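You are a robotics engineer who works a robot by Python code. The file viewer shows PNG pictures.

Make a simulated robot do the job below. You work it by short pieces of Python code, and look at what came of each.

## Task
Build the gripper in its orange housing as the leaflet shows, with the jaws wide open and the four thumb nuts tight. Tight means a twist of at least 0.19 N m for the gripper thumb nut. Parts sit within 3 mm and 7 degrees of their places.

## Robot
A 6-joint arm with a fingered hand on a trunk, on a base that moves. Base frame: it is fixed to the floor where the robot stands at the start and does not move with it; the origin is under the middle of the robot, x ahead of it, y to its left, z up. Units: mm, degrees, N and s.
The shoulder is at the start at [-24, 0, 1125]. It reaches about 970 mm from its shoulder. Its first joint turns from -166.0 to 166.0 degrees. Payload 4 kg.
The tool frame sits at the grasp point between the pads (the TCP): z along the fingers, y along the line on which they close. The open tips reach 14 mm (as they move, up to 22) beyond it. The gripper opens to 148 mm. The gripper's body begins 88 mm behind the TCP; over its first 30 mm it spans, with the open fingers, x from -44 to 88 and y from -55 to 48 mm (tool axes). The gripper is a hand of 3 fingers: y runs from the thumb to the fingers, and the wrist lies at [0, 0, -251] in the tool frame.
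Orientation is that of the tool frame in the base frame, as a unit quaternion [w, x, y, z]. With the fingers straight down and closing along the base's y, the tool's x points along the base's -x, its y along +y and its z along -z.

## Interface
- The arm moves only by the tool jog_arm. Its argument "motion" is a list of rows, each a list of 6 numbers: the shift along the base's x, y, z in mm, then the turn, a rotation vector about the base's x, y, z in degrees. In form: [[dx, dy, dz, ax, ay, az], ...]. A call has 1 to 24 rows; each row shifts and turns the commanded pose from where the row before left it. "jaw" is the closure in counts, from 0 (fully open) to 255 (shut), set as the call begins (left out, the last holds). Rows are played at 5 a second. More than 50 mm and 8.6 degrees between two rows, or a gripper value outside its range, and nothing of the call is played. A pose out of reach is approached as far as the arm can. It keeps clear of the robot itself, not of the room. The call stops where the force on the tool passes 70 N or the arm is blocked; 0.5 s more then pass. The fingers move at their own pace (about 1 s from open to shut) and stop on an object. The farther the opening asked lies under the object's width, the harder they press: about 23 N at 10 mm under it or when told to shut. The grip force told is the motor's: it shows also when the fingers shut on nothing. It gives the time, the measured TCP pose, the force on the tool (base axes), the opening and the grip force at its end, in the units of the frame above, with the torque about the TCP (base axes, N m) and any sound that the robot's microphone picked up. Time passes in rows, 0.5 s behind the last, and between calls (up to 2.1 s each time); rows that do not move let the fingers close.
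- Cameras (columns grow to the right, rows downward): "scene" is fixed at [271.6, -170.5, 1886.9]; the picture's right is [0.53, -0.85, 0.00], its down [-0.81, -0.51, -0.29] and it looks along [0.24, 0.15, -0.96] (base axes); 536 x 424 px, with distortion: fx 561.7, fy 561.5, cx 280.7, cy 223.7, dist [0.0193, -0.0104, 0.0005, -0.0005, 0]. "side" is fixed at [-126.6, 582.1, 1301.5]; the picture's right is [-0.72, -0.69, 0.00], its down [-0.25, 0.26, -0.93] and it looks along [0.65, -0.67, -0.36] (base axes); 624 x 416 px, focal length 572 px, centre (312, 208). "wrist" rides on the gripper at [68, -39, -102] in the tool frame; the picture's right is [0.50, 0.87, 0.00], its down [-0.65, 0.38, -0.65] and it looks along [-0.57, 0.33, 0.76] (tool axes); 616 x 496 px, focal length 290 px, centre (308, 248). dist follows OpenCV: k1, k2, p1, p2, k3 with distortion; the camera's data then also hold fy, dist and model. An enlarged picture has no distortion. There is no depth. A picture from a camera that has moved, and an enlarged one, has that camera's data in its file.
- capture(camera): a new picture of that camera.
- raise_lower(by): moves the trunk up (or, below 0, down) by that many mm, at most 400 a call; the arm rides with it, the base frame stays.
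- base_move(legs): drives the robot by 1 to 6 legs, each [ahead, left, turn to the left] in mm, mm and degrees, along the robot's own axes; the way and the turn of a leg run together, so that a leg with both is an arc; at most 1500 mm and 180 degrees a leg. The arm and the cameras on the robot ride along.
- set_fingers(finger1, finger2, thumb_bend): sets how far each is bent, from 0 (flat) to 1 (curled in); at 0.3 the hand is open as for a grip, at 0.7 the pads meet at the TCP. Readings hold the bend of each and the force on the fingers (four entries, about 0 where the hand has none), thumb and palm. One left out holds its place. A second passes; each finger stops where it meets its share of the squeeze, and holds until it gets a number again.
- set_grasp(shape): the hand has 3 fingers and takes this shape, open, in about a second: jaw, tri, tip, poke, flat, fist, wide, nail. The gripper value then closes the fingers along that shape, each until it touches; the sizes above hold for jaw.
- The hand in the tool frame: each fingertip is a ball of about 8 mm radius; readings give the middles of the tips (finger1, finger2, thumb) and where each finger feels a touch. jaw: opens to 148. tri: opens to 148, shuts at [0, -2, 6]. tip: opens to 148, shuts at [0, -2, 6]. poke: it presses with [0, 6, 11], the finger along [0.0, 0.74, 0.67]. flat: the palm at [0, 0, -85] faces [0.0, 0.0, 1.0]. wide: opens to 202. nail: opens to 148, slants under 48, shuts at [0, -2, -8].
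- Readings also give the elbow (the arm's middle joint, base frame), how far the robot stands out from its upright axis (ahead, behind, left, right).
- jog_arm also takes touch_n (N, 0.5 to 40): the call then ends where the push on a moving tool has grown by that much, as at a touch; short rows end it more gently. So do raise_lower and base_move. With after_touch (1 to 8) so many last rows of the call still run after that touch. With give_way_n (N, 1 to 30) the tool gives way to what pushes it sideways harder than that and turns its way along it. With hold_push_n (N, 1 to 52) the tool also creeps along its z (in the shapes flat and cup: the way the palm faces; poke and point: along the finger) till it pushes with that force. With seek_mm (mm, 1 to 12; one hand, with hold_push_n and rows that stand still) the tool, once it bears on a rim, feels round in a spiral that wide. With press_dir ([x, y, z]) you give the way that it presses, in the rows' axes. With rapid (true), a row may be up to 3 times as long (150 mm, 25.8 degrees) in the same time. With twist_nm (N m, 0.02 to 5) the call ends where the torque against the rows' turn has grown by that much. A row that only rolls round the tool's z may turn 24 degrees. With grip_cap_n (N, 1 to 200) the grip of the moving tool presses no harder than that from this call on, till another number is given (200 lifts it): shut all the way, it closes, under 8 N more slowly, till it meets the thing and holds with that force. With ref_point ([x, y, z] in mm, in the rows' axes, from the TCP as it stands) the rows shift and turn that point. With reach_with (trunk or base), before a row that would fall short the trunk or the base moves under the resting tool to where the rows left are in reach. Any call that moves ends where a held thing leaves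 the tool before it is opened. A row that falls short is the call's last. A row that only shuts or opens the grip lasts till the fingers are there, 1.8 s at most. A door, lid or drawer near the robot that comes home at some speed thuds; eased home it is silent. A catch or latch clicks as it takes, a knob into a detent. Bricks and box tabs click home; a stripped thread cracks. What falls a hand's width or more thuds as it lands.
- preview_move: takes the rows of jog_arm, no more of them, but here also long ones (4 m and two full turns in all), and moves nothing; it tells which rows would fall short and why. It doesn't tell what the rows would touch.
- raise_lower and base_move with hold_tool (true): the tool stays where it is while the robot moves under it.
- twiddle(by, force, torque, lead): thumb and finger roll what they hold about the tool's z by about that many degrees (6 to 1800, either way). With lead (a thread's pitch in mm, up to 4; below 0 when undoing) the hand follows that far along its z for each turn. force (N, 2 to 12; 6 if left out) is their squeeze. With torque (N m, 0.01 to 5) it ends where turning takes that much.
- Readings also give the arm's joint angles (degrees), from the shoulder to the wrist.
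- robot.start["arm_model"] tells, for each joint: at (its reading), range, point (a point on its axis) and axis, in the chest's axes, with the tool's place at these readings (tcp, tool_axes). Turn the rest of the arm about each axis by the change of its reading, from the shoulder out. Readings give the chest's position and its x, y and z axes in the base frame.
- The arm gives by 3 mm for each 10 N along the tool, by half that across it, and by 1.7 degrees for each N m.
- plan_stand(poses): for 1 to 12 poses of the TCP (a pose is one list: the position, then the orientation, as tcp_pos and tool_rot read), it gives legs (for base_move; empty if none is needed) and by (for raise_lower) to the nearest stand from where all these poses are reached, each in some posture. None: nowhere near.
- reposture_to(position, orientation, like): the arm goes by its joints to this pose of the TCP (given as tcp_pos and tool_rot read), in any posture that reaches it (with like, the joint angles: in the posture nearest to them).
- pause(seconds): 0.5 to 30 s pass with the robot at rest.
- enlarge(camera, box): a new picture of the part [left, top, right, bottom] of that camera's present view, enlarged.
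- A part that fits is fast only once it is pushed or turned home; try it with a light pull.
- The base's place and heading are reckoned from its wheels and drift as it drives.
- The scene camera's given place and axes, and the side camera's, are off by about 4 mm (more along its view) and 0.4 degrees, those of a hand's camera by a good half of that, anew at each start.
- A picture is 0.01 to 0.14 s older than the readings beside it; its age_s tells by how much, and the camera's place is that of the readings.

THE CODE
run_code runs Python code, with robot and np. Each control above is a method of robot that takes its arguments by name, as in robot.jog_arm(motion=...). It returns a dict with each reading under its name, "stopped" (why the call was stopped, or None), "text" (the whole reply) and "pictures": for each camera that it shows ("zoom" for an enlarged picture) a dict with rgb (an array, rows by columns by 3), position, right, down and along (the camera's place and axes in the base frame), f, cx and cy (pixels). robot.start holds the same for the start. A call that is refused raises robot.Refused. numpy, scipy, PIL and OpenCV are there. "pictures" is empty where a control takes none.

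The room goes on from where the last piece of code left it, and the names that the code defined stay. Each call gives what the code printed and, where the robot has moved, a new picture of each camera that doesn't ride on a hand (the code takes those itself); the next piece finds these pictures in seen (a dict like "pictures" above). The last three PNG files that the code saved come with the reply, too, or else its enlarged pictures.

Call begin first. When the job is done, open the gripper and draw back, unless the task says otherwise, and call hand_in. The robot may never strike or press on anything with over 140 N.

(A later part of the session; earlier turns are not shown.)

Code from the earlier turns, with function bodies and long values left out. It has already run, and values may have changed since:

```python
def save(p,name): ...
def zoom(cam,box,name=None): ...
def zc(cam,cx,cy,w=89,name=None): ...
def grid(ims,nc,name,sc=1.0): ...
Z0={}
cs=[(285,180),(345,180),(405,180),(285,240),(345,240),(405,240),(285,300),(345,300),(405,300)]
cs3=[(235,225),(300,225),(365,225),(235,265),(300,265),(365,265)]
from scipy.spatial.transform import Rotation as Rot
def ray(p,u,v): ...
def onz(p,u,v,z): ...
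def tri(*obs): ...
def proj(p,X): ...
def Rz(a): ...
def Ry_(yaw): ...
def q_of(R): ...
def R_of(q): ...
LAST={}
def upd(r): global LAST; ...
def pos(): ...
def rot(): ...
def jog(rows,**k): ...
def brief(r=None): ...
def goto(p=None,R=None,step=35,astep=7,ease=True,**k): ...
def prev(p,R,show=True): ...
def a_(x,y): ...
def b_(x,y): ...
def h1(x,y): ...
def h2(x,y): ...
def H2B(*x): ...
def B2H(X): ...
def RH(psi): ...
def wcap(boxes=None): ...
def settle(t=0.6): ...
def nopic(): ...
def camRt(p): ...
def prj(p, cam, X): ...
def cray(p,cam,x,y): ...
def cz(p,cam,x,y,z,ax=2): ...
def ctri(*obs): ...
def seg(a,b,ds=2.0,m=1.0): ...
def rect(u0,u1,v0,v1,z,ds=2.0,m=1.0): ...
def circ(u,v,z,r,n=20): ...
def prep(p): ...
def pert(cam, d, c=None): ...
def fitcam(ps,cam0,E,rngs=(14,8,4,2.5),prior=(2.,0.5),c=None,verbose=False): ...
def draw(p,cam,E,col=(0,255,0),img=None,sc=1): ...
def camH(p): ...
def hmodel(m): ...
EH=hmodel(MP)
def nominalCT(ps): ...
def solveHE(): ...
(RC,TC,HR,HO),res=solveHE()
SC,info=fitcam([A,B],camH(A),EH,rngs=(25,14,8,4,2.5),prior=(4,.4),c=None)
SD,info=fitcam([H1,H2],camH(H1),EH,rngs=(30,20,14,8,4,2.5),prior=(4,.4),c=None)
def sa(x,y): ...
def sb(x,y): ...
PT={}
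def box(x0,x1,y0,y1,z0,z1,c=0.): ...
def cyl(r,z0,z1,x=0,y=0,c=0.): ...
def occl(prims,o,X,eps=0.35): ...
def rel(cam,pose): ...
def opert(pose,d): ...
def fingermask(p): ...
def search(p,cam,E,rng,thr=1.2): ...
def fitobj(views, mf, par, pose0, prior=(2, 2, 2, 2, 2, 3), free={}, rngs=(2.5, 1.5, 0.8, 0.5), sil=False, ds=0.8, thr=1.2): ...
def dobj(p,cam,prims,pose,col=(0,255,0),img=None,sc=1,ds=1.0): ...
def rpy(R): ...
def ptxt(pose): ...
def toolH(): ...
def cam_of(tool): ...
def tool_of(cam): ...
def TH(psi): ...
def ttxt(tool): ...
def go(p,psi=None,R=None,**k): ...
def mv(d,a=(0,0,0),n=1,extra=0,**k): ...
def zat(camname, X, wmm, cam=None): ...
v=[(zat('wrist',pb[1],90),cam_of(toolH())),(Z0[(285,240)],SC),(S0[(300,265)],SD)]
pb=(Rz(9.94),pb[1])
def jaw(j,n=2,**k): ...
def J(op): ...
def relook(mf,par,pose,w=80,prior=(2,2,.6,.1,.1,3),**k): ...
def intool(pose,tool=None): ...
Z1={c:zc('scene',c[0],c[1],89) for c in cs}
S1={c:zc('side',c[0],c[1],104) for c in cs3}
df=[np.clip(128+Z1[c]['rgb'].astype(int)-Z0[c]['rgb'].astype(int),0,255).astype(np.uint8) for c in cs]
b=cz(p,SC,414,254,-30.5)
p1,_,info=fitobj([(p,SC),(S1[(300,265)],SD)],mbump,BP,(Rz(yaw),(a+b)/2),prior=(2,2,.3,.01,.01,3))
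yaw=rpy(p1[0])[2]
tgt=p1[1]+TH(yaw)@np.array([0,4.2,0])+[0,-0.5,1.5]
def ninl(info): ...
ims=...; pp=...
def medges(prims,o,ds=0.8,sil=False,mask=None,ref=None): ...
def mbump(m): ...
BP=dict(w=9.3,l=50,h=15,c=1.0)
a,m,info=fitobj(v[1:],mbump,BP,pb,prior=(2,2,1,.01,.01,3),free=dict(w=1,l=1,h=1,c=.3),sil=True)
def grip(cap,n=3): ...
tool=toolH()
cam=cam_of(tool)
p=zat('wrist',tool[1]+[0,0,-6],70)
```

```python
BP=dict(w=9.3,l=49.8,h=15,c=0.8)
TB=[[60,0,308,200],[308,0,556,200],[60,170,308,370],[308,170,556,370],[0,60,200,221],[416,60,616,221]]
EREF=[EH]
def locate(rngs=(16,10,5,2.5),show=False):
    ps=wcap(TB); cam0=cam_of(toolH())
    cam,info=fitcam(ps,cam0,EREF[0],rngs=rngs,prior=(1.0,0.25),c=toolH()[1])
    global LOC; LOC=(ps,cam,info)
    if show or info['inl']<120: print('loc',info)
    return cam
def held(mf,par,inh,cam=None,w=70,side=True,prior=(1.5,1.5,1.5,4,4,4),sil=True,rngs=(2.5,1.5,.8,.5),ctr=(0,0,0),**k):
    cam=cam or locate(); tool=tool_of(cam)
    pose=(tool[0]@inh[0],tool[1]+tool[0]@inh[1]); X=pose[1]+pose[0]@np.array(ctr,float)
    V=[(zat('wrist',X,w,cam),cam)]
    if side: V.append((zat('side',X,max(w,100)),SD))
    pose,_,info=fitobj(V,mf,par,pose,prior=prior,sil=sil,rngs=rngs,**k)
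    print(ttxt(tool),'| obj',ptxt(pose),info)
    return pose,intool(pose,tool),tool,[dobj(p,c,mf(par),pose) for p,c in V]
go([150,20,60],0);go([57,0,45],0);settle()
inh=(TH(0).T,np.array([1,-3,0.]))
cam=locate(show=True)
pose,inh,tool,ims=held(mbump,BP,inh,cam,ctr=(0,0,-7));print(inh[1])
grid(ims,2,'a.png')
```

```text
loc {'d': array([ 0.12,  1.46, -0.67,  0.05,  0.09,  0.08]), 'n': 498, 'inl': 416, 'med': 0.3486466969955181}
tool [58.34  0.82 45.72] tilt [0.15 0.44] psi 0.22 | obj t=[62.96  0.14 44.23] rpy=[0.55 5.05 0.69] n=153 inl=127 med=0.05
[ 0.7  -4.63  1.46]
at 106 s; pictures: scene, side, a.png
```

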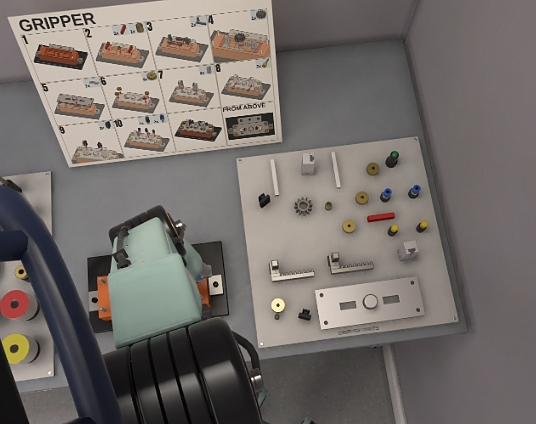

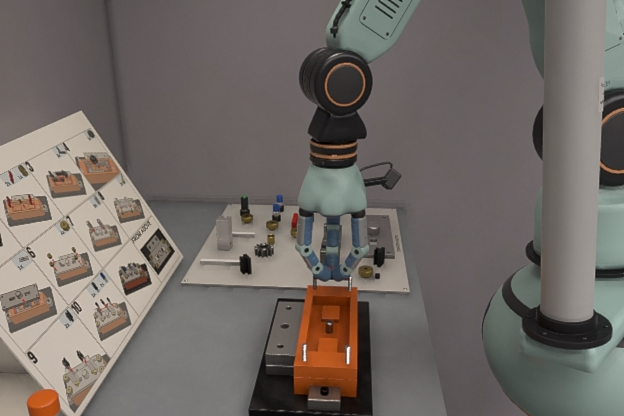

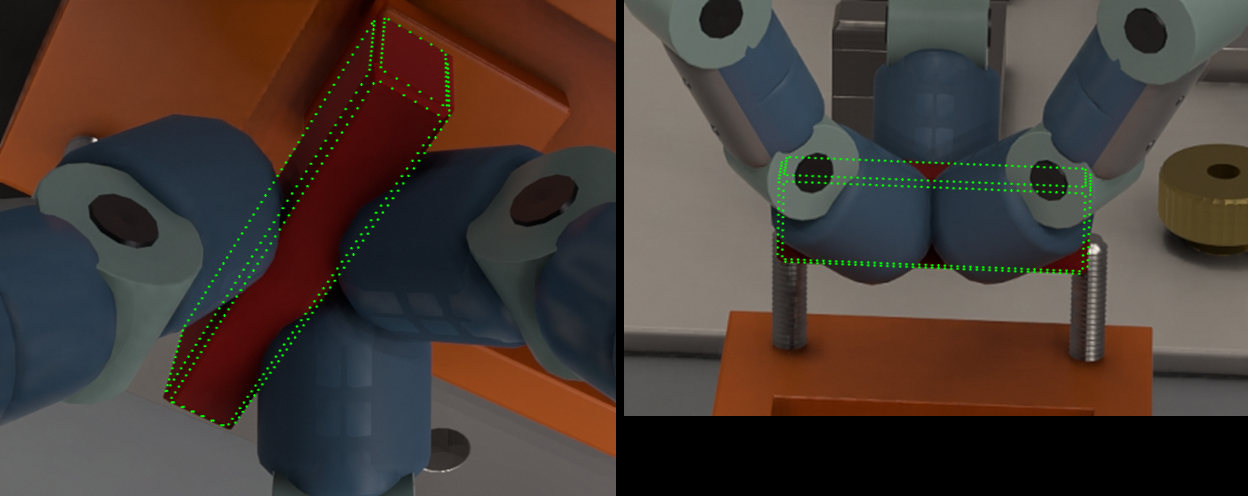

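```python
go([50,0,50],-90);settle()
pose,inh2,tool,ims=held(mbump,BP,inh,ctr=(0,0,-7));print(inh2[1],rpy(TH(0)@inh2[0]))
grid(ims,2,'a.png')
```

```text
tool [50.87  0.3  49.09] tilt [-0.59 -0.26] psi -89.54 | obj t=[49.89 -4.45 47.88] rpy=[  1.26   4.35 -88.71] n=188 inl=166 med=0.05
[ 1.01 -4.74  1.24] [1.86 4.6  0.87]
at 110 s; pictures: scene, side, a.png
```

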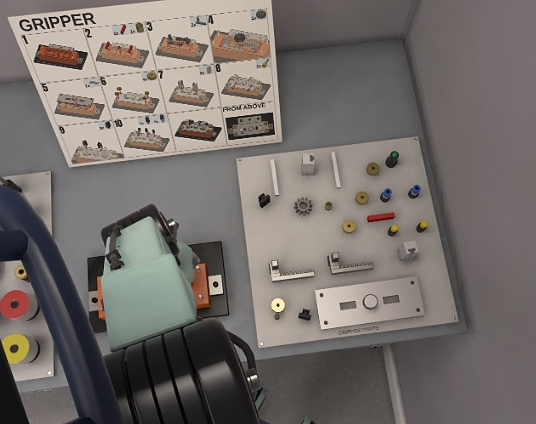

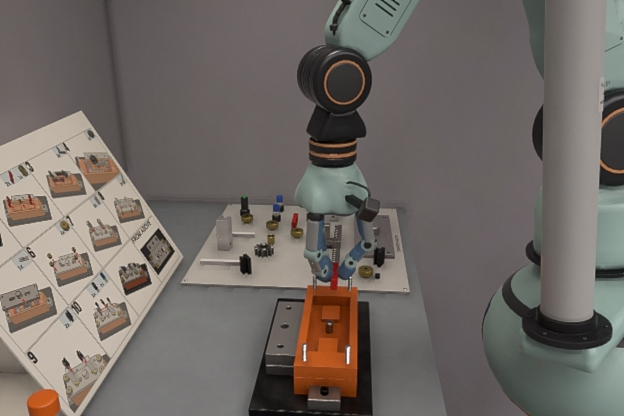

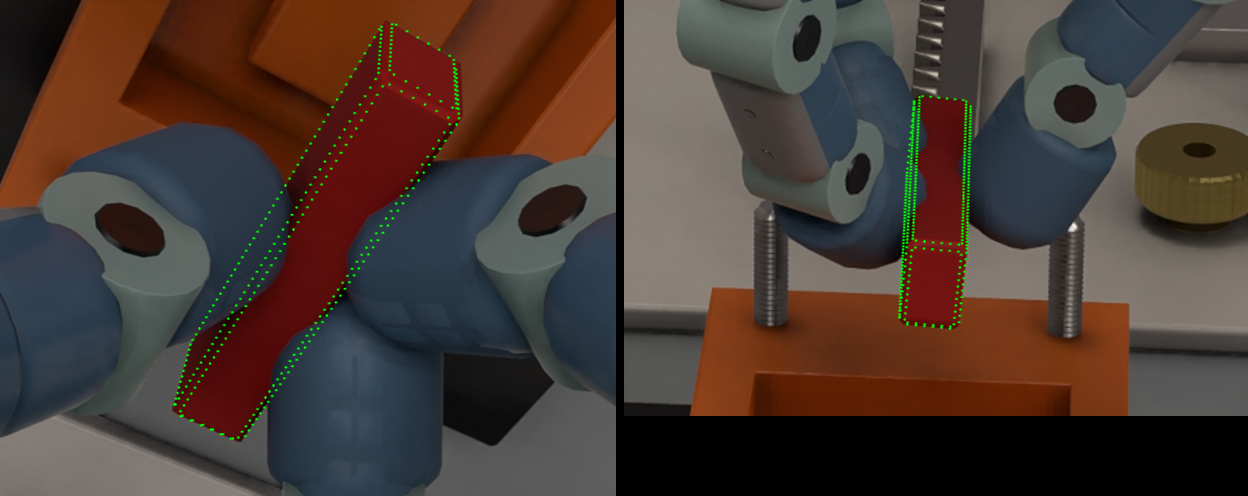

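```python
def tool_for(objpose,inh):
    R=objpose[0]@inh[0].T; return R,objpose[1]-R@inh[1]
def step_to(tgt,tool,gain=1.0,step=25,**k):
    d=(tgt[1]-tool[1])*gain; a=Rot.from_matrix(tgt[0]@tool[0].T).as_rotvec(degrees=True)*gain
    n=int(max(1,np.ceil(np.linalg.norm(d)/step),np.ceil(np.linalg.norm(a)/6)))
    return mv(d,a,n=n,**k)
def servo(tgt,tol=0.25,atol=0.5,it=8,ztol=0.6,verbose=False,point=(0,0,6),**k):
    pt=np.array(point,float)
    for i in range(it+1):
        cam=locate();tool=tool_of(cam)
        e=(tgt[1]+tgt[0]@pt)-(tool[1]+tool[0]@pt);a=Rot.from_matrix(tgt[0]@tool[0].T).as_rotvec(degrees=True)
        if verbose: print('  err',e,a)
        if (np.abs(e[:2]).max()<tol and abs(e[2])<ztol and np.abs(a).max()<atol) or i==it: break
        r=step_to(tgt,tool,gain=1.0 if np.abs(e).max()>1.5 else 0.7,**k)
        if r['stopped']: print('STOP',r['stopped']);cam=locate();break
    print('servo',i,'err',e,a)
    return cam
inh=inh2
tg=tool_for((np.eye(3),np.array([61.3,0,32])),inh)
go(tg[1]+[0,0,10],R=tg[0])
cam=servo(tg,tol=0.5,verbose=True)
pose,inh,tool,ims=held(mbump,BP,inh,cam,ctr=(0,0,-7))
tg=tool_for((np.eye(3),np.array([61.3,0,17])),inh)
cam=servo(tg,verbose=True,step=5,touch_n=3)
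pose,inh,tool,ims=held(mbump,BP,inh,cam,ctr=(0,0,-7));brief()
grid(ims,2,'a.png')
```

```text
err [  0.81  -0.05 -11.49] [-0.5  -0.08  0.45]
  err [ 1.05  0.29 -0.25] [ 0.11  0.04 -0.27]
  err [-0.05 -0.29  0.27] [ 0.15  0.18 -0.2 ]
servo 2 err [-0.05 -0.29  0.27] [ 0.15  0.18 -0.2 ]
tool [56.52  1.41 32.54] tilt [-1.94 -4.81] psi -0.51 | obj t=[61.33  0.55 31.26] rpy=[-1.13  0.06  0.18] n=147 inl=111 med=0.09
  err [ -0.04  -0.44 -14.22] [ 1.11 -0.07 -0.18]
  err [-0.01  0.28 -0.59] [0.41 0.1  0.22]
  err [-0.18 -0.16 -0.41] [-0.1   0.11  0.15]
servo 2 err [-0.18 -0.16 -0.41] [-0.1   0.11  0.15]
tool [56.66  1.01 18.7 ] tilt [-0.71 -4.95] psi -0.94 | obj t=[61.15  0.58 16.73] rpy=[-0.01 -3.81  0.08] n=148 inl=98 med=0.11
pos [335.3  67.  921.4] rpy [-4.88  0.63 38.91] F [0.4, -0.3, 0.0] T [-0.01, -0.01, 0.0] open 10.3 grip 8.2
at 116 s; pictures: scene, side, a.png
```

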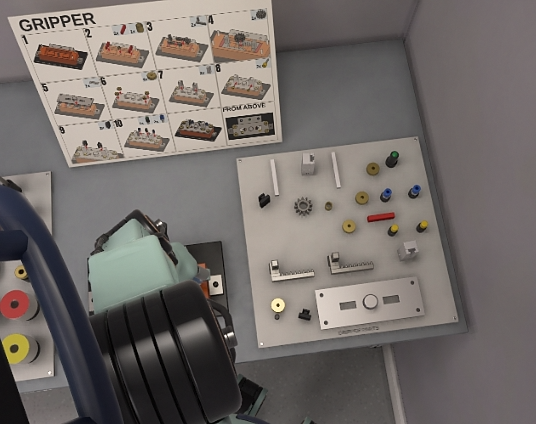

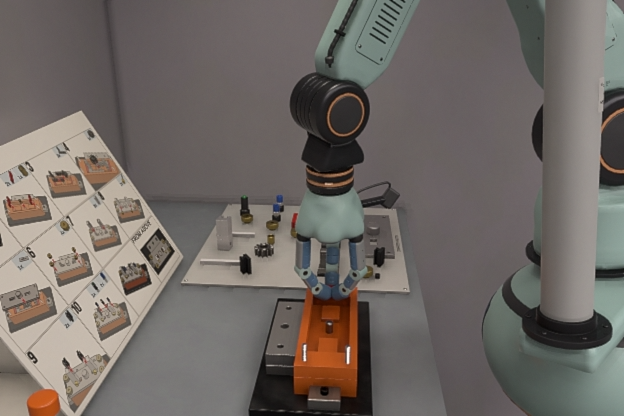

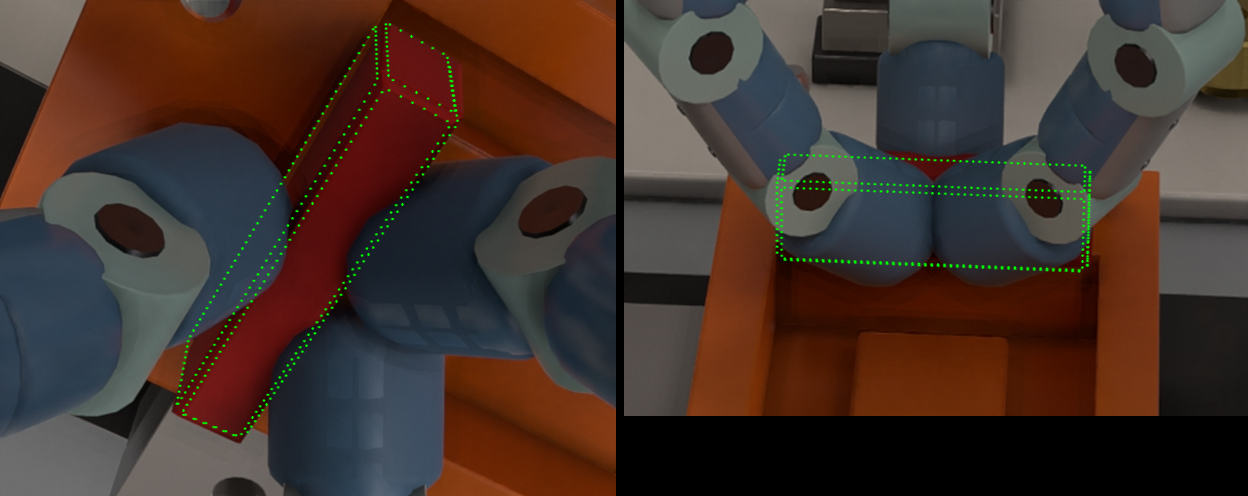

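```python
inh=inh2
def objnow(inh,cam=None):
    tool=tool_of(cam or locate()); pose=(tool[0]@inh[0],tool[1]+tool[0]@inh[1]); print(ttxt(tool),'| obj',ptxt(pose)); return pose,tool
objnow(inh,cam)
mv([0,0,-7],n=14,touch_n=2.5);brief();print(LAST['finger forces'])
cam=locate();pose,tool=objnow(inh,cam)
p=zat('wrist',pose[1]+[0,0,-7],70,cam)
grid([dobj(p,cam,mbump(BP),pose,ds=3),zat('side',pose[1],100)],2,'a.png')
```

```text
tool [56.66  1.01 18.7 ] tilt [-0.71 -4.95] psi -0.94 | obj t=[61.47 -0.1  17.89] rpy=[ 1.07 -0.34 -0.13]
pos [334.8  67.8 915.7] rpy [-4.99  0.67 38.91] F [0.0, 0.3, 0.4] T [-0.01, -0.02, 0.0] open 10.5 grip 8.0 STOP:stopped in row 13: the force on the tool changed by as much as was asked; the commanded pose now lies on the row's line, as far along as the tool got
[5.1, 5.8, 0.0, 0.0, 8.8, 0.0]
tool [56.53  0.9  12.56] tilt [-0.72 -5.  ] psi -0.98 | obj t=[61.33 -0.2  11.76] rpy=[ 1.07 -0.39 -0.16]
at 119 s; pictures: scene, side, a.png
```

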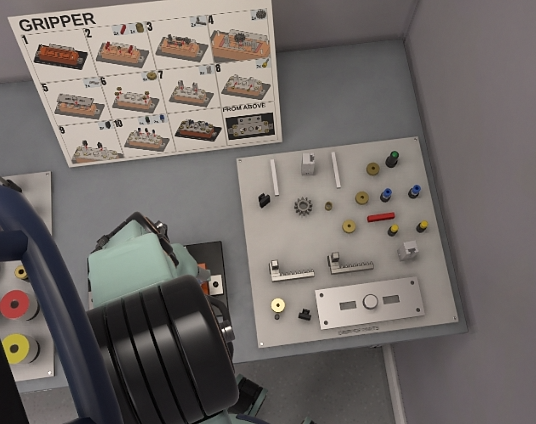

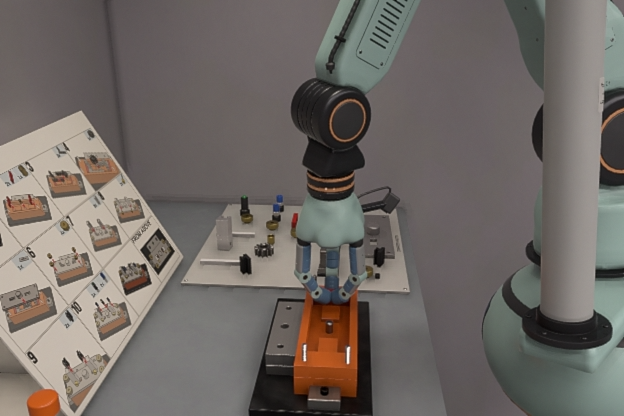

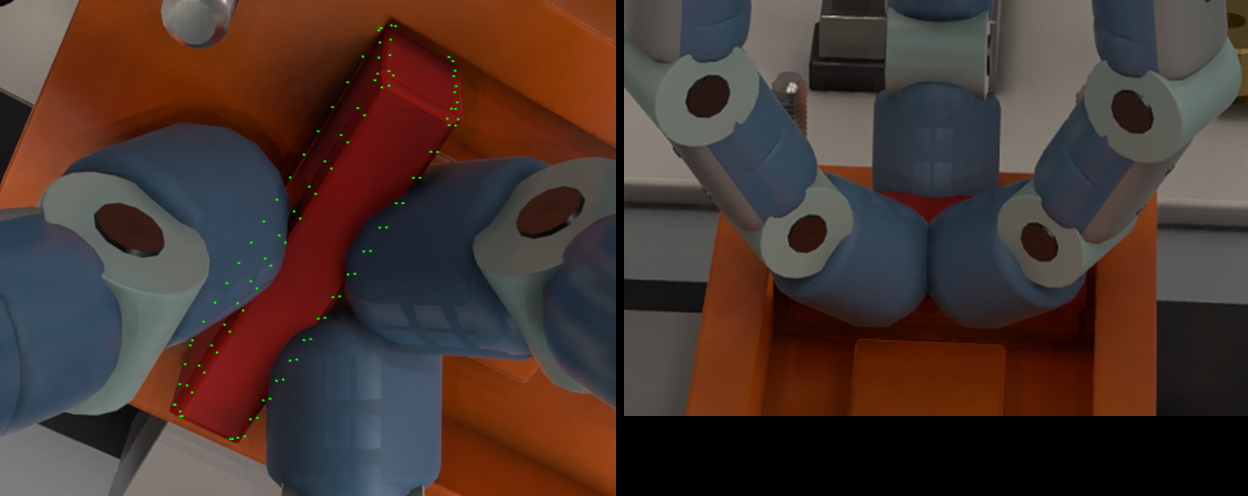

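```python
mv([0,0,0.4])
jaw(255,3,grip_cap_n=2);print(LAST['opening'],LAST['grip_force'],LAST['finger forces'],LAST['fingertips'])
jaw(J(18),3);print(LAST['text'][:300],LAST['fingertips'])
mv([0,0,25],n=3);jaw(J(50));
cam=locate()
pose=(np.eye(3),np.array([61.3,0,-1.]))
V=[(zat('wrist',pose[1],80,cam),cam),(zat('side',pose[1],100),SD)]
grid([dobj(p,c,mbump(BP),pose,ds=3) for p,c in V],2,'a.png')
```

```text
11.2 2.8 [1.6, 2.3, 0.0, 0.0, 3.5, 0.0] [[8.4, 5.6, 4.5], [-7.6, 6.8, 4.7], [0.5, -15.3, 6.6]]
time: 121.5
tcp_pos: [334.7, 67.9, 915.9]
tool_rot: [0.009, -0.333, 0.942, -0.042]
contact_force: [0.4, 0.6, 0.3]
mean force: [-0.03, 0.09, -0.02]
ft_torque: [0.02, -0.01, -0.02]
opening: 17.1
grip_force: 0.0
shape: tip
bend: [0.66, 0.65, 0.66]
finger forces: [0.1, 0.0, 0.0, 0.0, 0.0, 0.0]
fingertip [[14.1, 8.5, 4.6], [-14.1, 8.6, 5.1], [-0.2, -17.2, 6.3]]
at 123 s; pictures: scene, side, a.png
```

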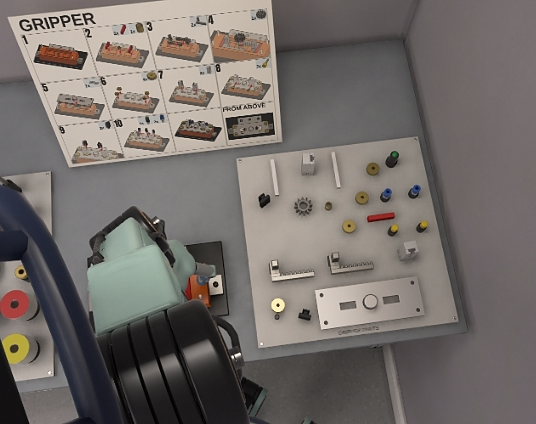

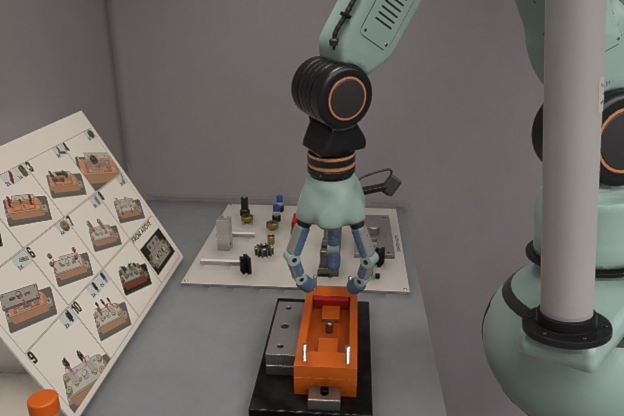

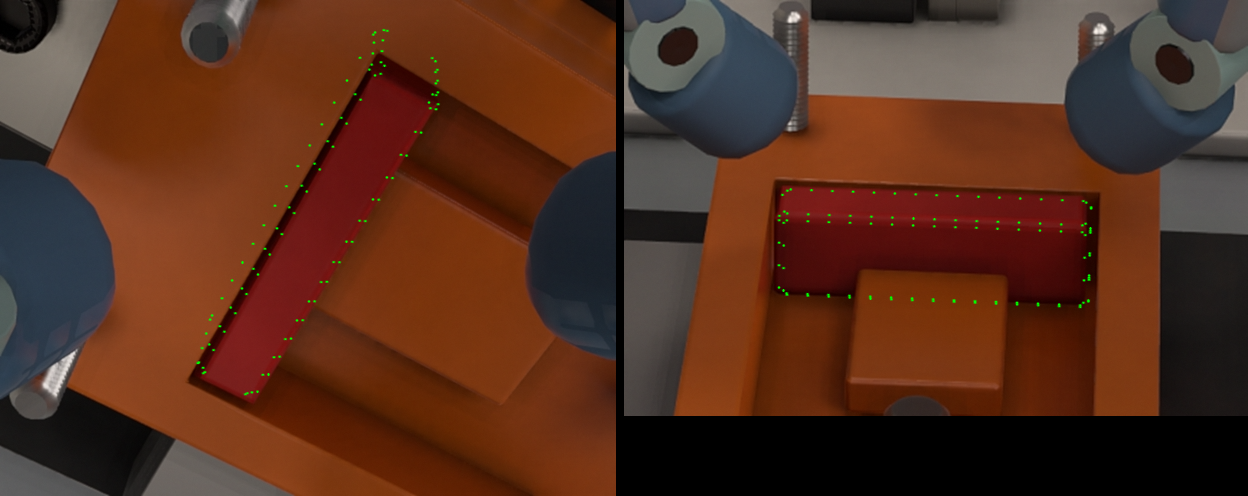

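```python
BUMP_R=(np.eye(3),np.array([61.3,0,-1.]))
mv([0,0,30]);go([110,20,90],0)
def finger_pts(op):
    r=op/2+8;out=[]
    for a in (30,150,270):
        e=np.array([np.cos(np.radians(a)),np.sin(np.radians(a)),0]);z=np.array([0,0,1.])
        P=[(r,6,9),(r+9,-3.5,10),(r+15,-10,9.5),(r+27,-46,9.5),(34,-95,10)]
        for (r0,z0,s0),(r1,z1,s1) in zip(P[:-1],P[1:]):
            for t in np.linspace(0,1,7): out.append(list(e*(r0+(r1-r0)*t)+z*(z0+(z1-z0)*t))+[s0+(s1-s0)*t])
    out.append(list(TC+[10,-6,-12])+[22]);out.append([0,0,-110,42])
    return np.array(out)
OBS={'led':cyl(9,-45,-2,469.5,199.5),'blue1':cyl(8,-45,-11,445,129.5),'blue2':cyl(8,-45,-11,500.3,129.6),'pin1':cyl(7,-45,-9.5,444.6,59.5),'pin2':cyl(7,-45,-9.5,500.1,59.5),
'nut1':cyl(12,-45,-30.5,214.7,-50.6),'nut2':cyl(12,-45,-30.5,365.9,78.9),'nut3':cyl(12,-45,-30.5,399.6,131.6),'nut4':cyl(12,-45,-30.5,431,187.4),
'bush':cyl(7,-45,-30,333.9,124.9),'pinion':cyl(17.5,-45,-30.5,286.6,130.5),'peg':cyl(4.5,-45,-38,210,-70),'knob':cyl(14,-45,-22.5,379.3,-66.2),
'post1':box(211,225,13,27,-45,-.5),'post2':box(320.6,334.6,13,27,-45,-.5),'bar1':box(210,288,-7,8,-45,-30),'bar2':box(319,398,-7,8,-45,-30),
'jaw1':cyl(16,-45,15,305,205),'jaw2':cyl(16,-45,15,460,13),'pad1':cyl(13,-45,-15,213,145),'pad2':cyl(13,-45,-15,262,-71),
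'bump2':box(400,452,86,97,-45,-30),'cover':box(284,475,-102,-30,-45,-37.5),'w1':box(236,246,152,222,-45,-38),'w2':box(355,365,152,222,-45,-38)}
def sdist(o,X):
    if o[0]=='box': d=np.maximum(o[1]-X,X-o[2])
    else: d=np.stack([np.linalg.norm(X[:,:2]-o[1],axis=1)-o[2],np.maximum(o[3]-X[:,2],X[:,2]-o[4])],1)
    return np.linalg.norm(np.maximum(d,0),axis=1)+np.minimum(d.max(1),0)
def clear(p,R,op,skip=(),obs=None):
    F=finger_pts(op);X=F[:,:3]@R.T+np.array(p,float);obs=obs or OBS
    r=sorted((round(float((sdist(o,X)-F[:,3]).min()),1),k) for k,o in obs.items() if k not in skip)
    return r[:2]
z=zat('scene',[425,91,-35],120);zs=zat('side',[425,91,-35],150)
a=cz(*sa(1117,492)[:2],1117-1072+0,0,0) if 0 else cz(*sa(1118,497),-30.3);b=cz(*sa(1275,474),-30.3)
yaw=np.degrees(np.arctan2(*(b-a)[[1,0]]))-90
pb2,_,info=fitobj([(z,SC),(zs,SD)],mbump,BP,(Rz(yaw),(a+b)/2),prior=(2,2,.3,.01,.01,3),sil=True);print(ptxt(pb2),info)
yaw=rpy(pb2[0])[2]
for psi in (yaw,yaw+180):
  for du in (0,-3,-6):
    t=pb2[1]+TH(psi)@np.array([0,4.2,0])+[du,0,2]
    print(round(psi),du,clear(t,TH(psi),26,['bump2']))
grid([dobj(z,SC,mbump(BP),pb2)],1,'a.png')
```

```text
t=[429.11  89.76 -30.23] rpy=[  0.     0.   -88.96] n=189 inl=165 med=0.04
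-89 0 [(-1.7, 'pin1'), (2.7, 'nut3')]
-89 -3 [(1.3, 'pin1'), (2.5, 'nut3')]
-89 -6 [(1.6, 'blue1'), (2.7, 'nut3')]
91 0 [(-1.3, 'pin1'), (0.0, 'blue1')]
91 -3 [(-3.0, 'pin1'), (2.9, 'blue1')]
91 -6 [(-4.5, 'pin1'), (5.8, 'blue1')]
at 125 s; pictures: scene, side, a.png
```

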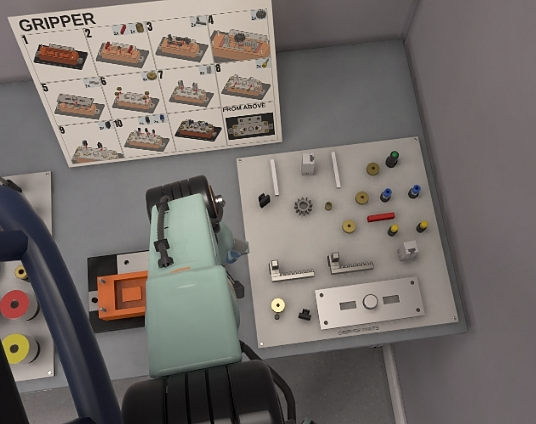

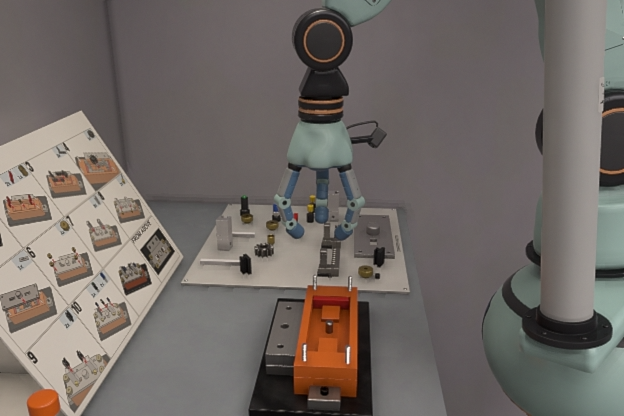

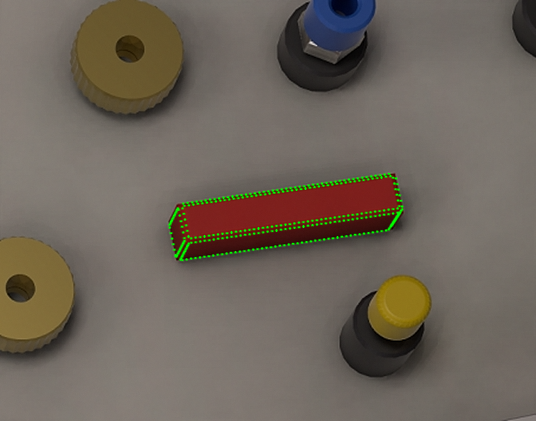

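```python
def approach(mf,par,pose,psi,inh_t,op,R=None,hover=22,high=70,w=80,minin=50,sil=True,prior=(2,2,.5,.05,.05,2),ctr=(0,0,0),fine=True):
    # inh_t: where the object's origin should be in the tool frame
    R=TH(psi) if R is None else R; inh_t=np.array(inh_t,float)
    tgt=pose[1]-R@inh_t
    jaw(J(op),1,grip_cap_n=200)
    cur=toolH()[1]
    if cur[2]<high-5: mv([0,0,high-cur[2]],n=int((high-cur[2])/30)+1)
    go([tgt[0],tgt[1],max(high,tgt[2]+hover)],R=R);go(tgt+[0,0,hover],R=R)
    ims=[];pp=pose
    for k,h in enumerate([hover,0]):
        cam=cam_of(toolH());p=zat('wrist',pp[1]+pp[0]@np.array(ctr,float),w,cam)
        pp,_,info=fitobj([(p,cam)],mf,par,(pose[0],np.array([pp[1][0],pp[1][1],pose[1][2]])),prior=prior,sil=sil,rngs=(3,2,1,.5))
        it=intool(pp); print(ttxt(toolH()),'| obj',ptxt(pp),info,'in tool',it[1]); ims.append(dobj(p,cam,mf(par),pp,ds=1.5))
        if ninl(info)<minin: print('poor fit, halt');return None,ims
        d=pp[1]-R@inh_t-toolH()[1]
        if k==0:
            if np.abs(d[:2]).max()>0.4: mv([d[0],d[1],0])
            r=mv([0,0,d[2]],n=5,touch_n=3)
            if r['stopped']: brief();return None,ims
        elif fine and np.abs(d).max()>0.7:
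            r=mv(d,touch_n=3);print('fine',d)
    return (it[0],inh_t),ims
inh,ims=approach(mbump,BP,pb2,-89,[4.5*np.sign((TH(-89).T@[1,0,0])[0]),-4.6,1.5],26,ctr=(0,0,-7))
brief();ims.append(zat('side',pb2[1]+[0,0,10],150))
grid(ims,3,'a.png',0.8)
```

```text
tool [422.56  94.49  -7.  ] tilt [ 0.17 -0.17] psi -88.62 | obj t=[427.57  87.91 -30.96] rpy=[  0.     0.01 -89.16] n=126 inl=110 med=0.05 in tool [-4.78 -6.63 23.99]
tool [424.3   93.16 -29.  ] tilt [ 0.17 -0.17] psi -88.62 | obj t=[428.91  88.46 -30.46] rpy=[  0.01   0.02 -89.12] n=155 inl=143 med=0.08 in tool [-4.49 -4.81  1.48]
pos [ 641.9 -156.   874.9] rpy [ -0.16  -0.2  -48.77] F [0.5, 0.2, -0.1] T [-0.03, 0.0, -0.01] open 26.4 grip 0.1
at 133 s; pictures: scene, side, a.png
```

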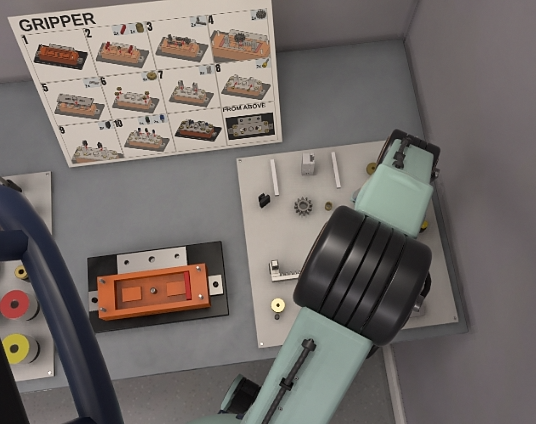

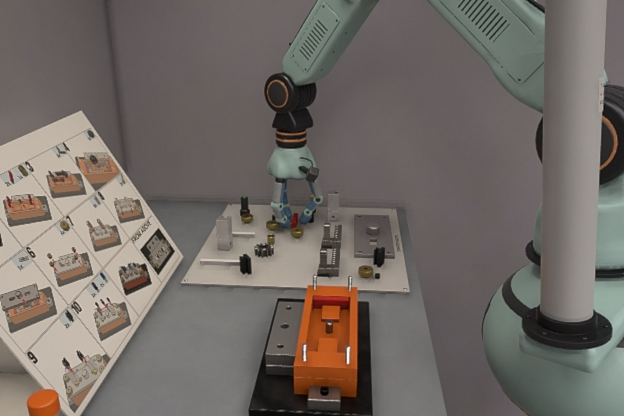

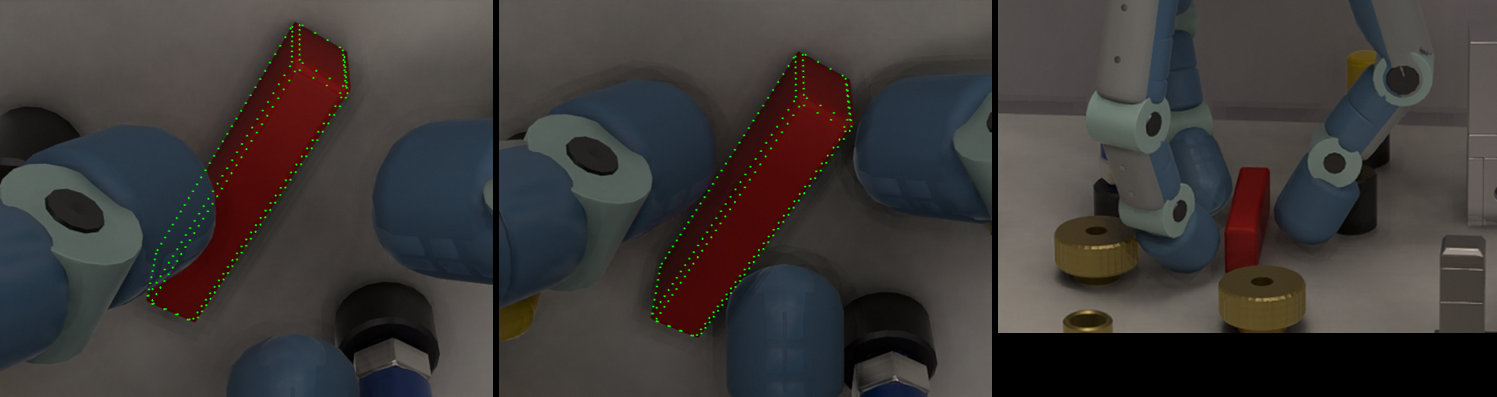

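```python
def lift(h=60):
    return jog([[0,0,2,0,0,0],[0,0,5,0,0,0],[0,0,9,0,0,0]]+[[0,0,(h-16)/int(np.ceil((h-16)/20)),0,0,0]]*int(np.ceil((h-16)/20)))
grip(7);lift(95);brief()
go([150,30,65],-90);go([0,0,50],-90);settle();brief()
pose,inh,tool,ims=held(mbump,BP,inh,ctr=(0,0,-7));print(inh[1],rpy(inh[0]))
tg=tool_for((Rz(180),np.array([-61.3,0,32])),inh);print(ttxt(tg))
prev(H2B(tg[1]),HR@tg[0])
grid(ims,2,'a.png')
```

```text
open 9.7 grip 7.5 [4.7, 4.1, 0.0, 0.1, 7.6, 0.1] [[6.4, 6.1, 5.6], [-7.3, 6.7, 4.7], [-0.5, -13.3, 6.2]] [0.8, -0.4, 0.6]
pos [ 641.5 -154.9  969.8] rpy [  0.09  -0.21 -48.93] F [-0.5, 0.1, -0.7] T [-0.02, -0.01, 0.01] open 9.2 grip 6.7
pos [299.4 111.3 953.9] rpy [ -0.21  -0.1  -50.41] F [0.7, -0.2, -0.8] T [-0.03, -0.03, 0.01] open 9.7 grip 6.2
tool [-0.35  1.31 50.08] tilt [ 0.51 -0.16] psi -90.31 | obj t=[ 3.88 -3.42 50.23] rpy=[  0.04  -0.62 -89.73] n=151 inl=142 med=0.06
[-4.25 -4.7  -0.09] [179.52   0.46 -90.59]
tool [-56.56   4.2   31.91] tilt [0.47 0.46] psi 179.42
[265.49 156.23 935.57] every row is in reach | fingertips at the last pose, as now bent (base frame): [[275.0, 156.0, 930.0], [263.0, 147.0, 930.0], [257.0, 167.0, 929.0]]
at 142 s; pictures: scene, side, a.png
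```

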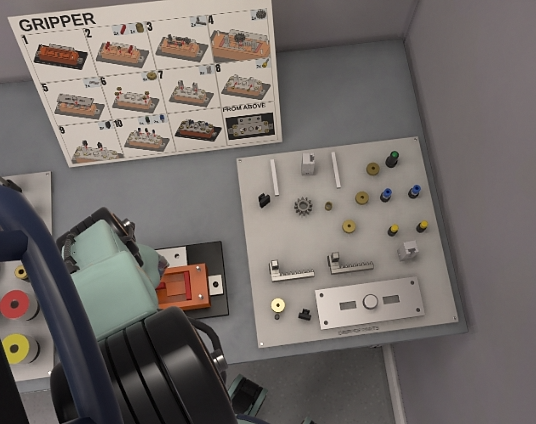

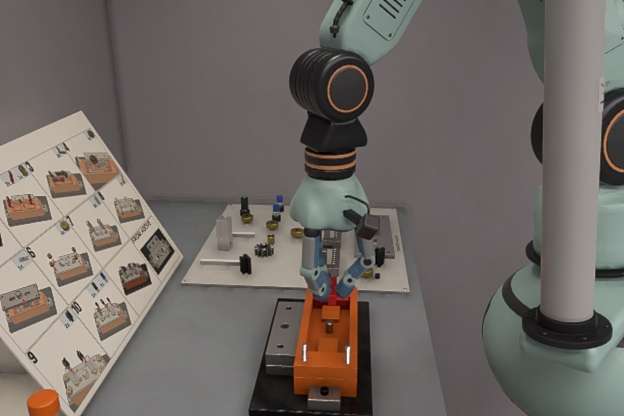

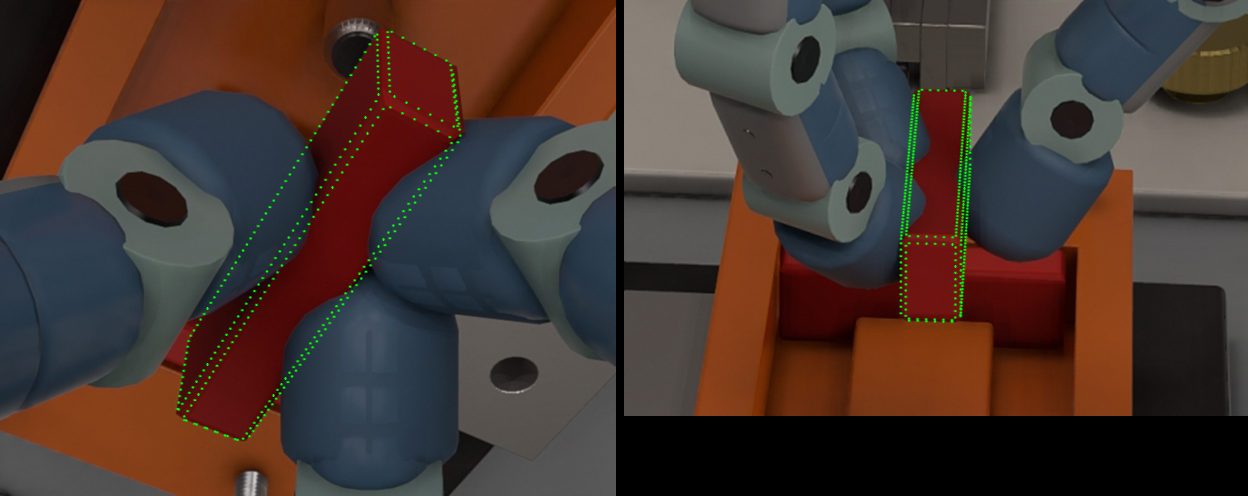

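```python
go(tg[1]+[0,0,12],R=tg[0])
tg=tool_for((Rz(180),np.array([-61.3,0,24])),inh)
cam=servo(tg,tol=0.4,step=8,touch_n=3)
pose,inh_,tool,ims=held(mbump,BP,inh,cam,ctr=(0,0,-7),prior=(.7,.7,.7,1,1,1));print(inh_[1],rpy(inh_[0]))
tg=tool_for((Rz(180),np.array([-61.3,0,16.5])),inh)
cam=servo(tg,tol=0.2,step=4,touch_n=3)
mv([0,0,-5],n=10,touch_n=2);brief()
mv([0,0,0.3]);jaw(255,3,grip_cap_n=2)
cam=locate();pose,tool=objnow(inh,cam)
pose,inh_,tool,ims2=held(mbump,BP,inh,cam,ctr=(0,0,-7),prior=(.7,.7,.7,1,1,1),rngs=(1,.6,.4))
grid(ims+ims2,2,'a.png')
```

```text
servo 1 err [-0.36 -0.23 -0.49] [-0.06  0.03 -0.02]
tool [-56.2    4.43  24.41] tilt [0.41 0.49] psi 179.43 | obj t=[-60.68  -0.13  23.65] rpy=[  0.25  -0.46 179.65] n=184 inl=143 med=0.06
[-4.59 -4.44  0.75] [179.83   0.95 -90.23]
servo 5 err [-0.03 -0.13 -0.4 ] [-0.09  0.05  0.23]
pos [266.6 155.9 916.4] rpy [   0.43   -0.15 -141.1 ] F [0.7, 0.2, 0.3] T [0.04, 0.01, 0.02] open 10.0 grip 7.3 STOP:stopped in row 7: the force on the tool changed by as much as was asked; the commanded pose now lies on the row's line, as far along as the tool got
tool [-56.59   4.32  13.72] tilt [0.37 0.56] psi 179.20 | obj t=[-61.35   0.14  13.79] rpy=[ -0.1    0.09 179.79]
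tool [-56.59   4.32  13.72] tilt [0.37 0.56] psi 179.20 | obj t=[-61.59   0.52  14.28] rpy=[  -0.22    0.94 -179.88] n=151 inl=132 med=0.06
at 153 s; pictures: scene, side, a.png
```

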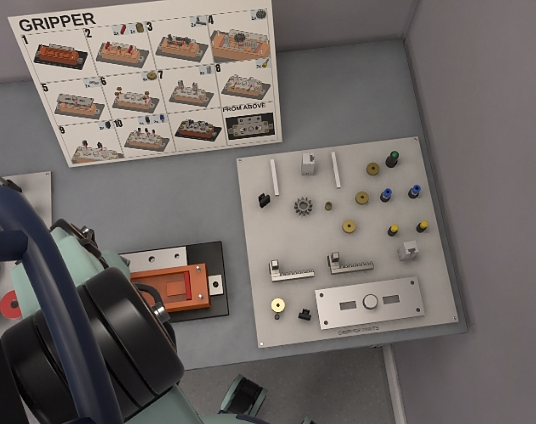

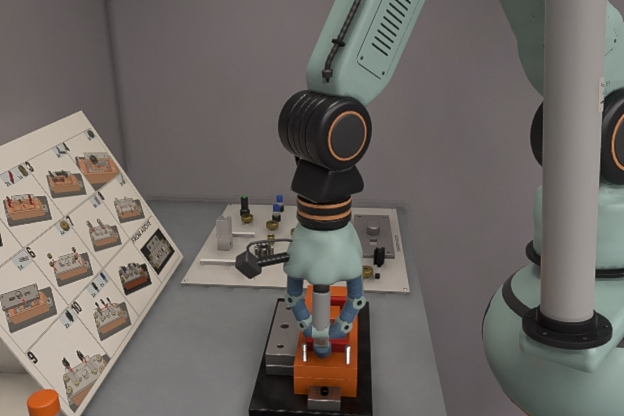

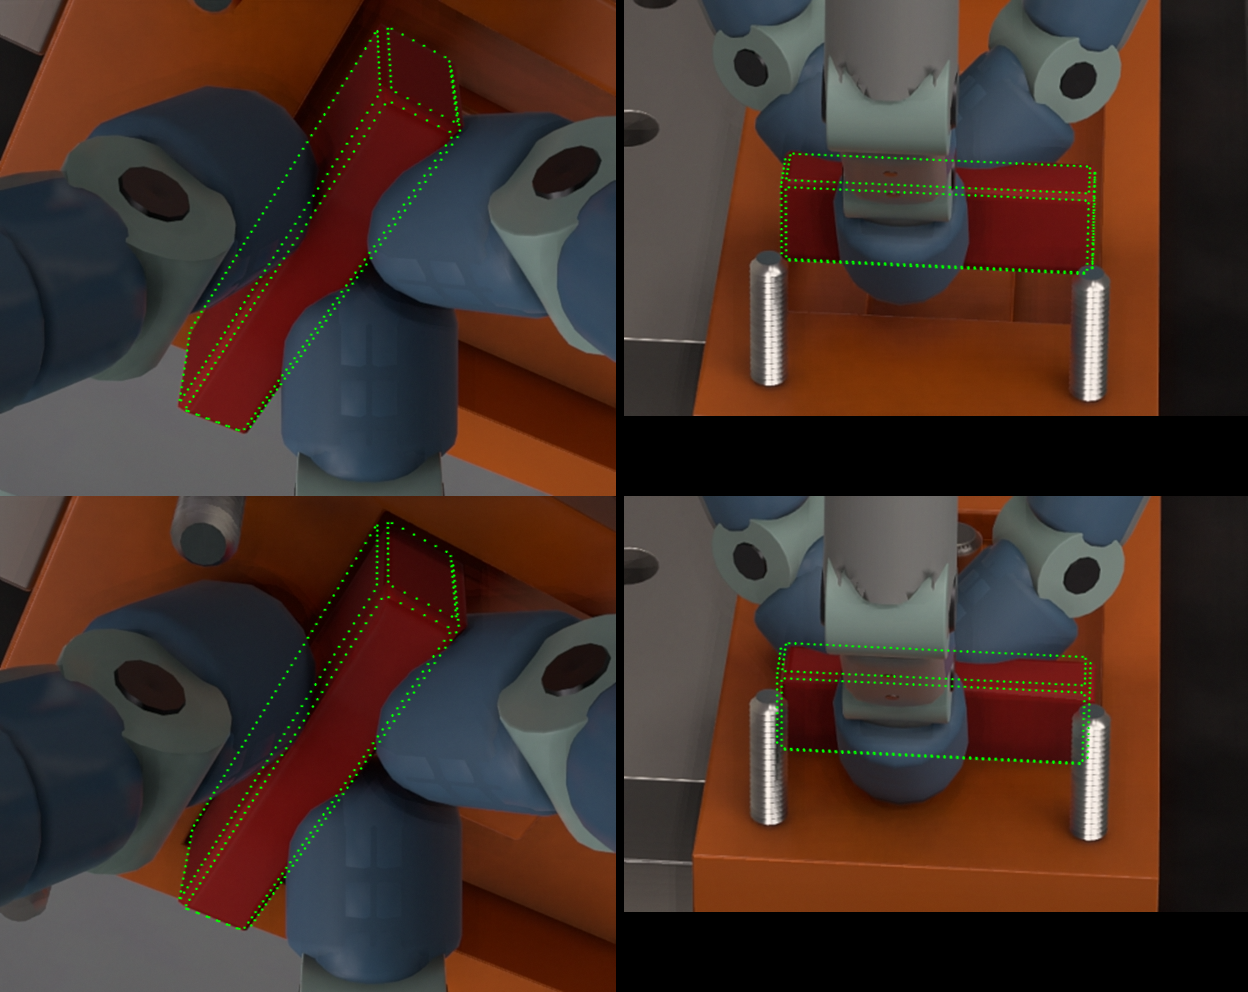

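```python
jaw(J(18),3);brief()
mv([0,0,25],n=3);jaw(J(50));
cam=locate()
pose=(np.eye(3),np.array([-61.3,0,-1.]))
V=[(zat('wrist',pose[1],80,cam),cam),(zat('side',pose[1],100),SD)]
grid([dobj(p,c,mbump(BP),pose,ds=3) for p,c in V],2,'a.png')
```

```text
pos [266.3 157.3 917.4] rpy [   0.43   -0.15 -141.1 ] F [-0.9, -0.6, 0.0] T [-0.01, 0.03, 0.02] open 18.7 grip 0.1
at 157 s; pictures: scene, side, a.png
```

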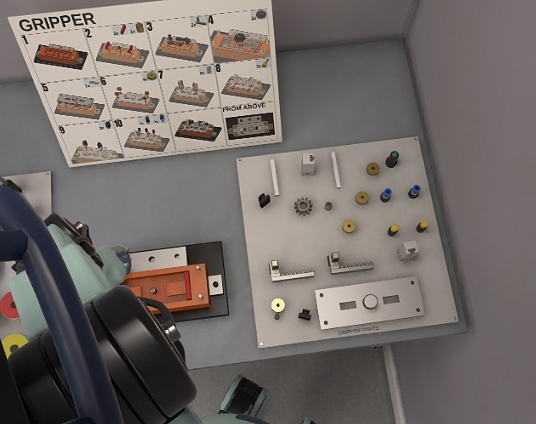

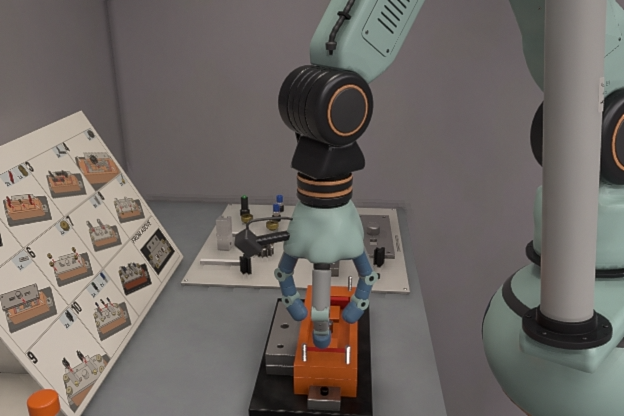

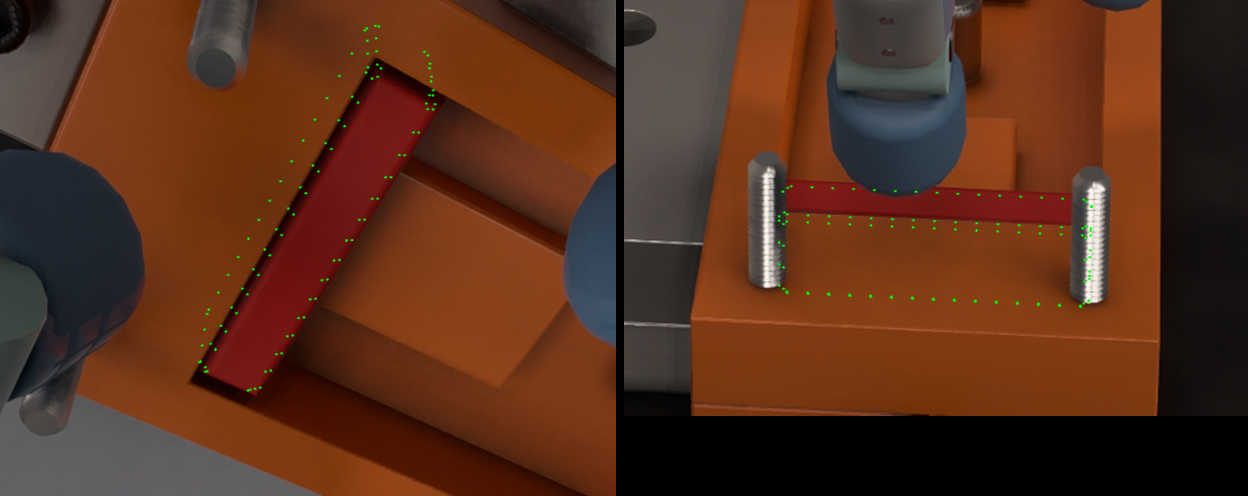

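```python
del OBS['bump2']
go([-20,0,65],-150);go([110,20,75],-60)
def mbush(m): return [cyl(m['r'],-m['h'],0,c=m['c']),('edge',circ(0,0,0,m['ri'],30))]
BU=dict(r=6.7,h=15,c=0.3,ri=5.6)
X=PT['bush'];V=[(zat('scene',X-[0,0,7],60),SC),(zat('side',X-[0,0,7],60),SD)]
pbu,BU,info=fitobj(V,mbush,BU,(np.eye(3),X),prior=(2,2,1,.01,.01,.01),free=dict(r=1,h=1,ri=1),sil=True,rngs=(1.5,1,.5,.3));print(ptxt(pbu),BU,info)
for psi in range(-150,60,30): print(psi,clear(pbu[1]+[0,0,-1],TH(psi),24,['bush']))
grid([dobj(p,c,mbush(BU),pbu) for p,c in V],2,'a.png')
```

```text
t=[334.4  124.89 -30.28] rpy=[ 0.  0. -0.] {'r': np.float64(6.884539610669759), 'h': np.float64(15.632435657569046), 'c': 0.3, 'ri': np.float64(5.731380174535108)} n=230 inl=215 med=0.04
-150 [(3.1, 'pinion'), (9.3, 'nut2')]
-120 [(11.3, 'pinion'), (11.6, 'nut3')]
-90 [(-2.6, 'pinion'), (6.1, 'w2')]
-60 [(-6.5, 'pinion'), (1.7, 'w2')]
-30 [(3.1, 'pinion'), (9.3, 'nut2')]
0 [(11.3, 'pinion'), (11.6, 'nut3')]
30 [(-2.6, 'pinion'), (6.1, 'w2')]
at 162 s; pictures: scene, side, a.png
```

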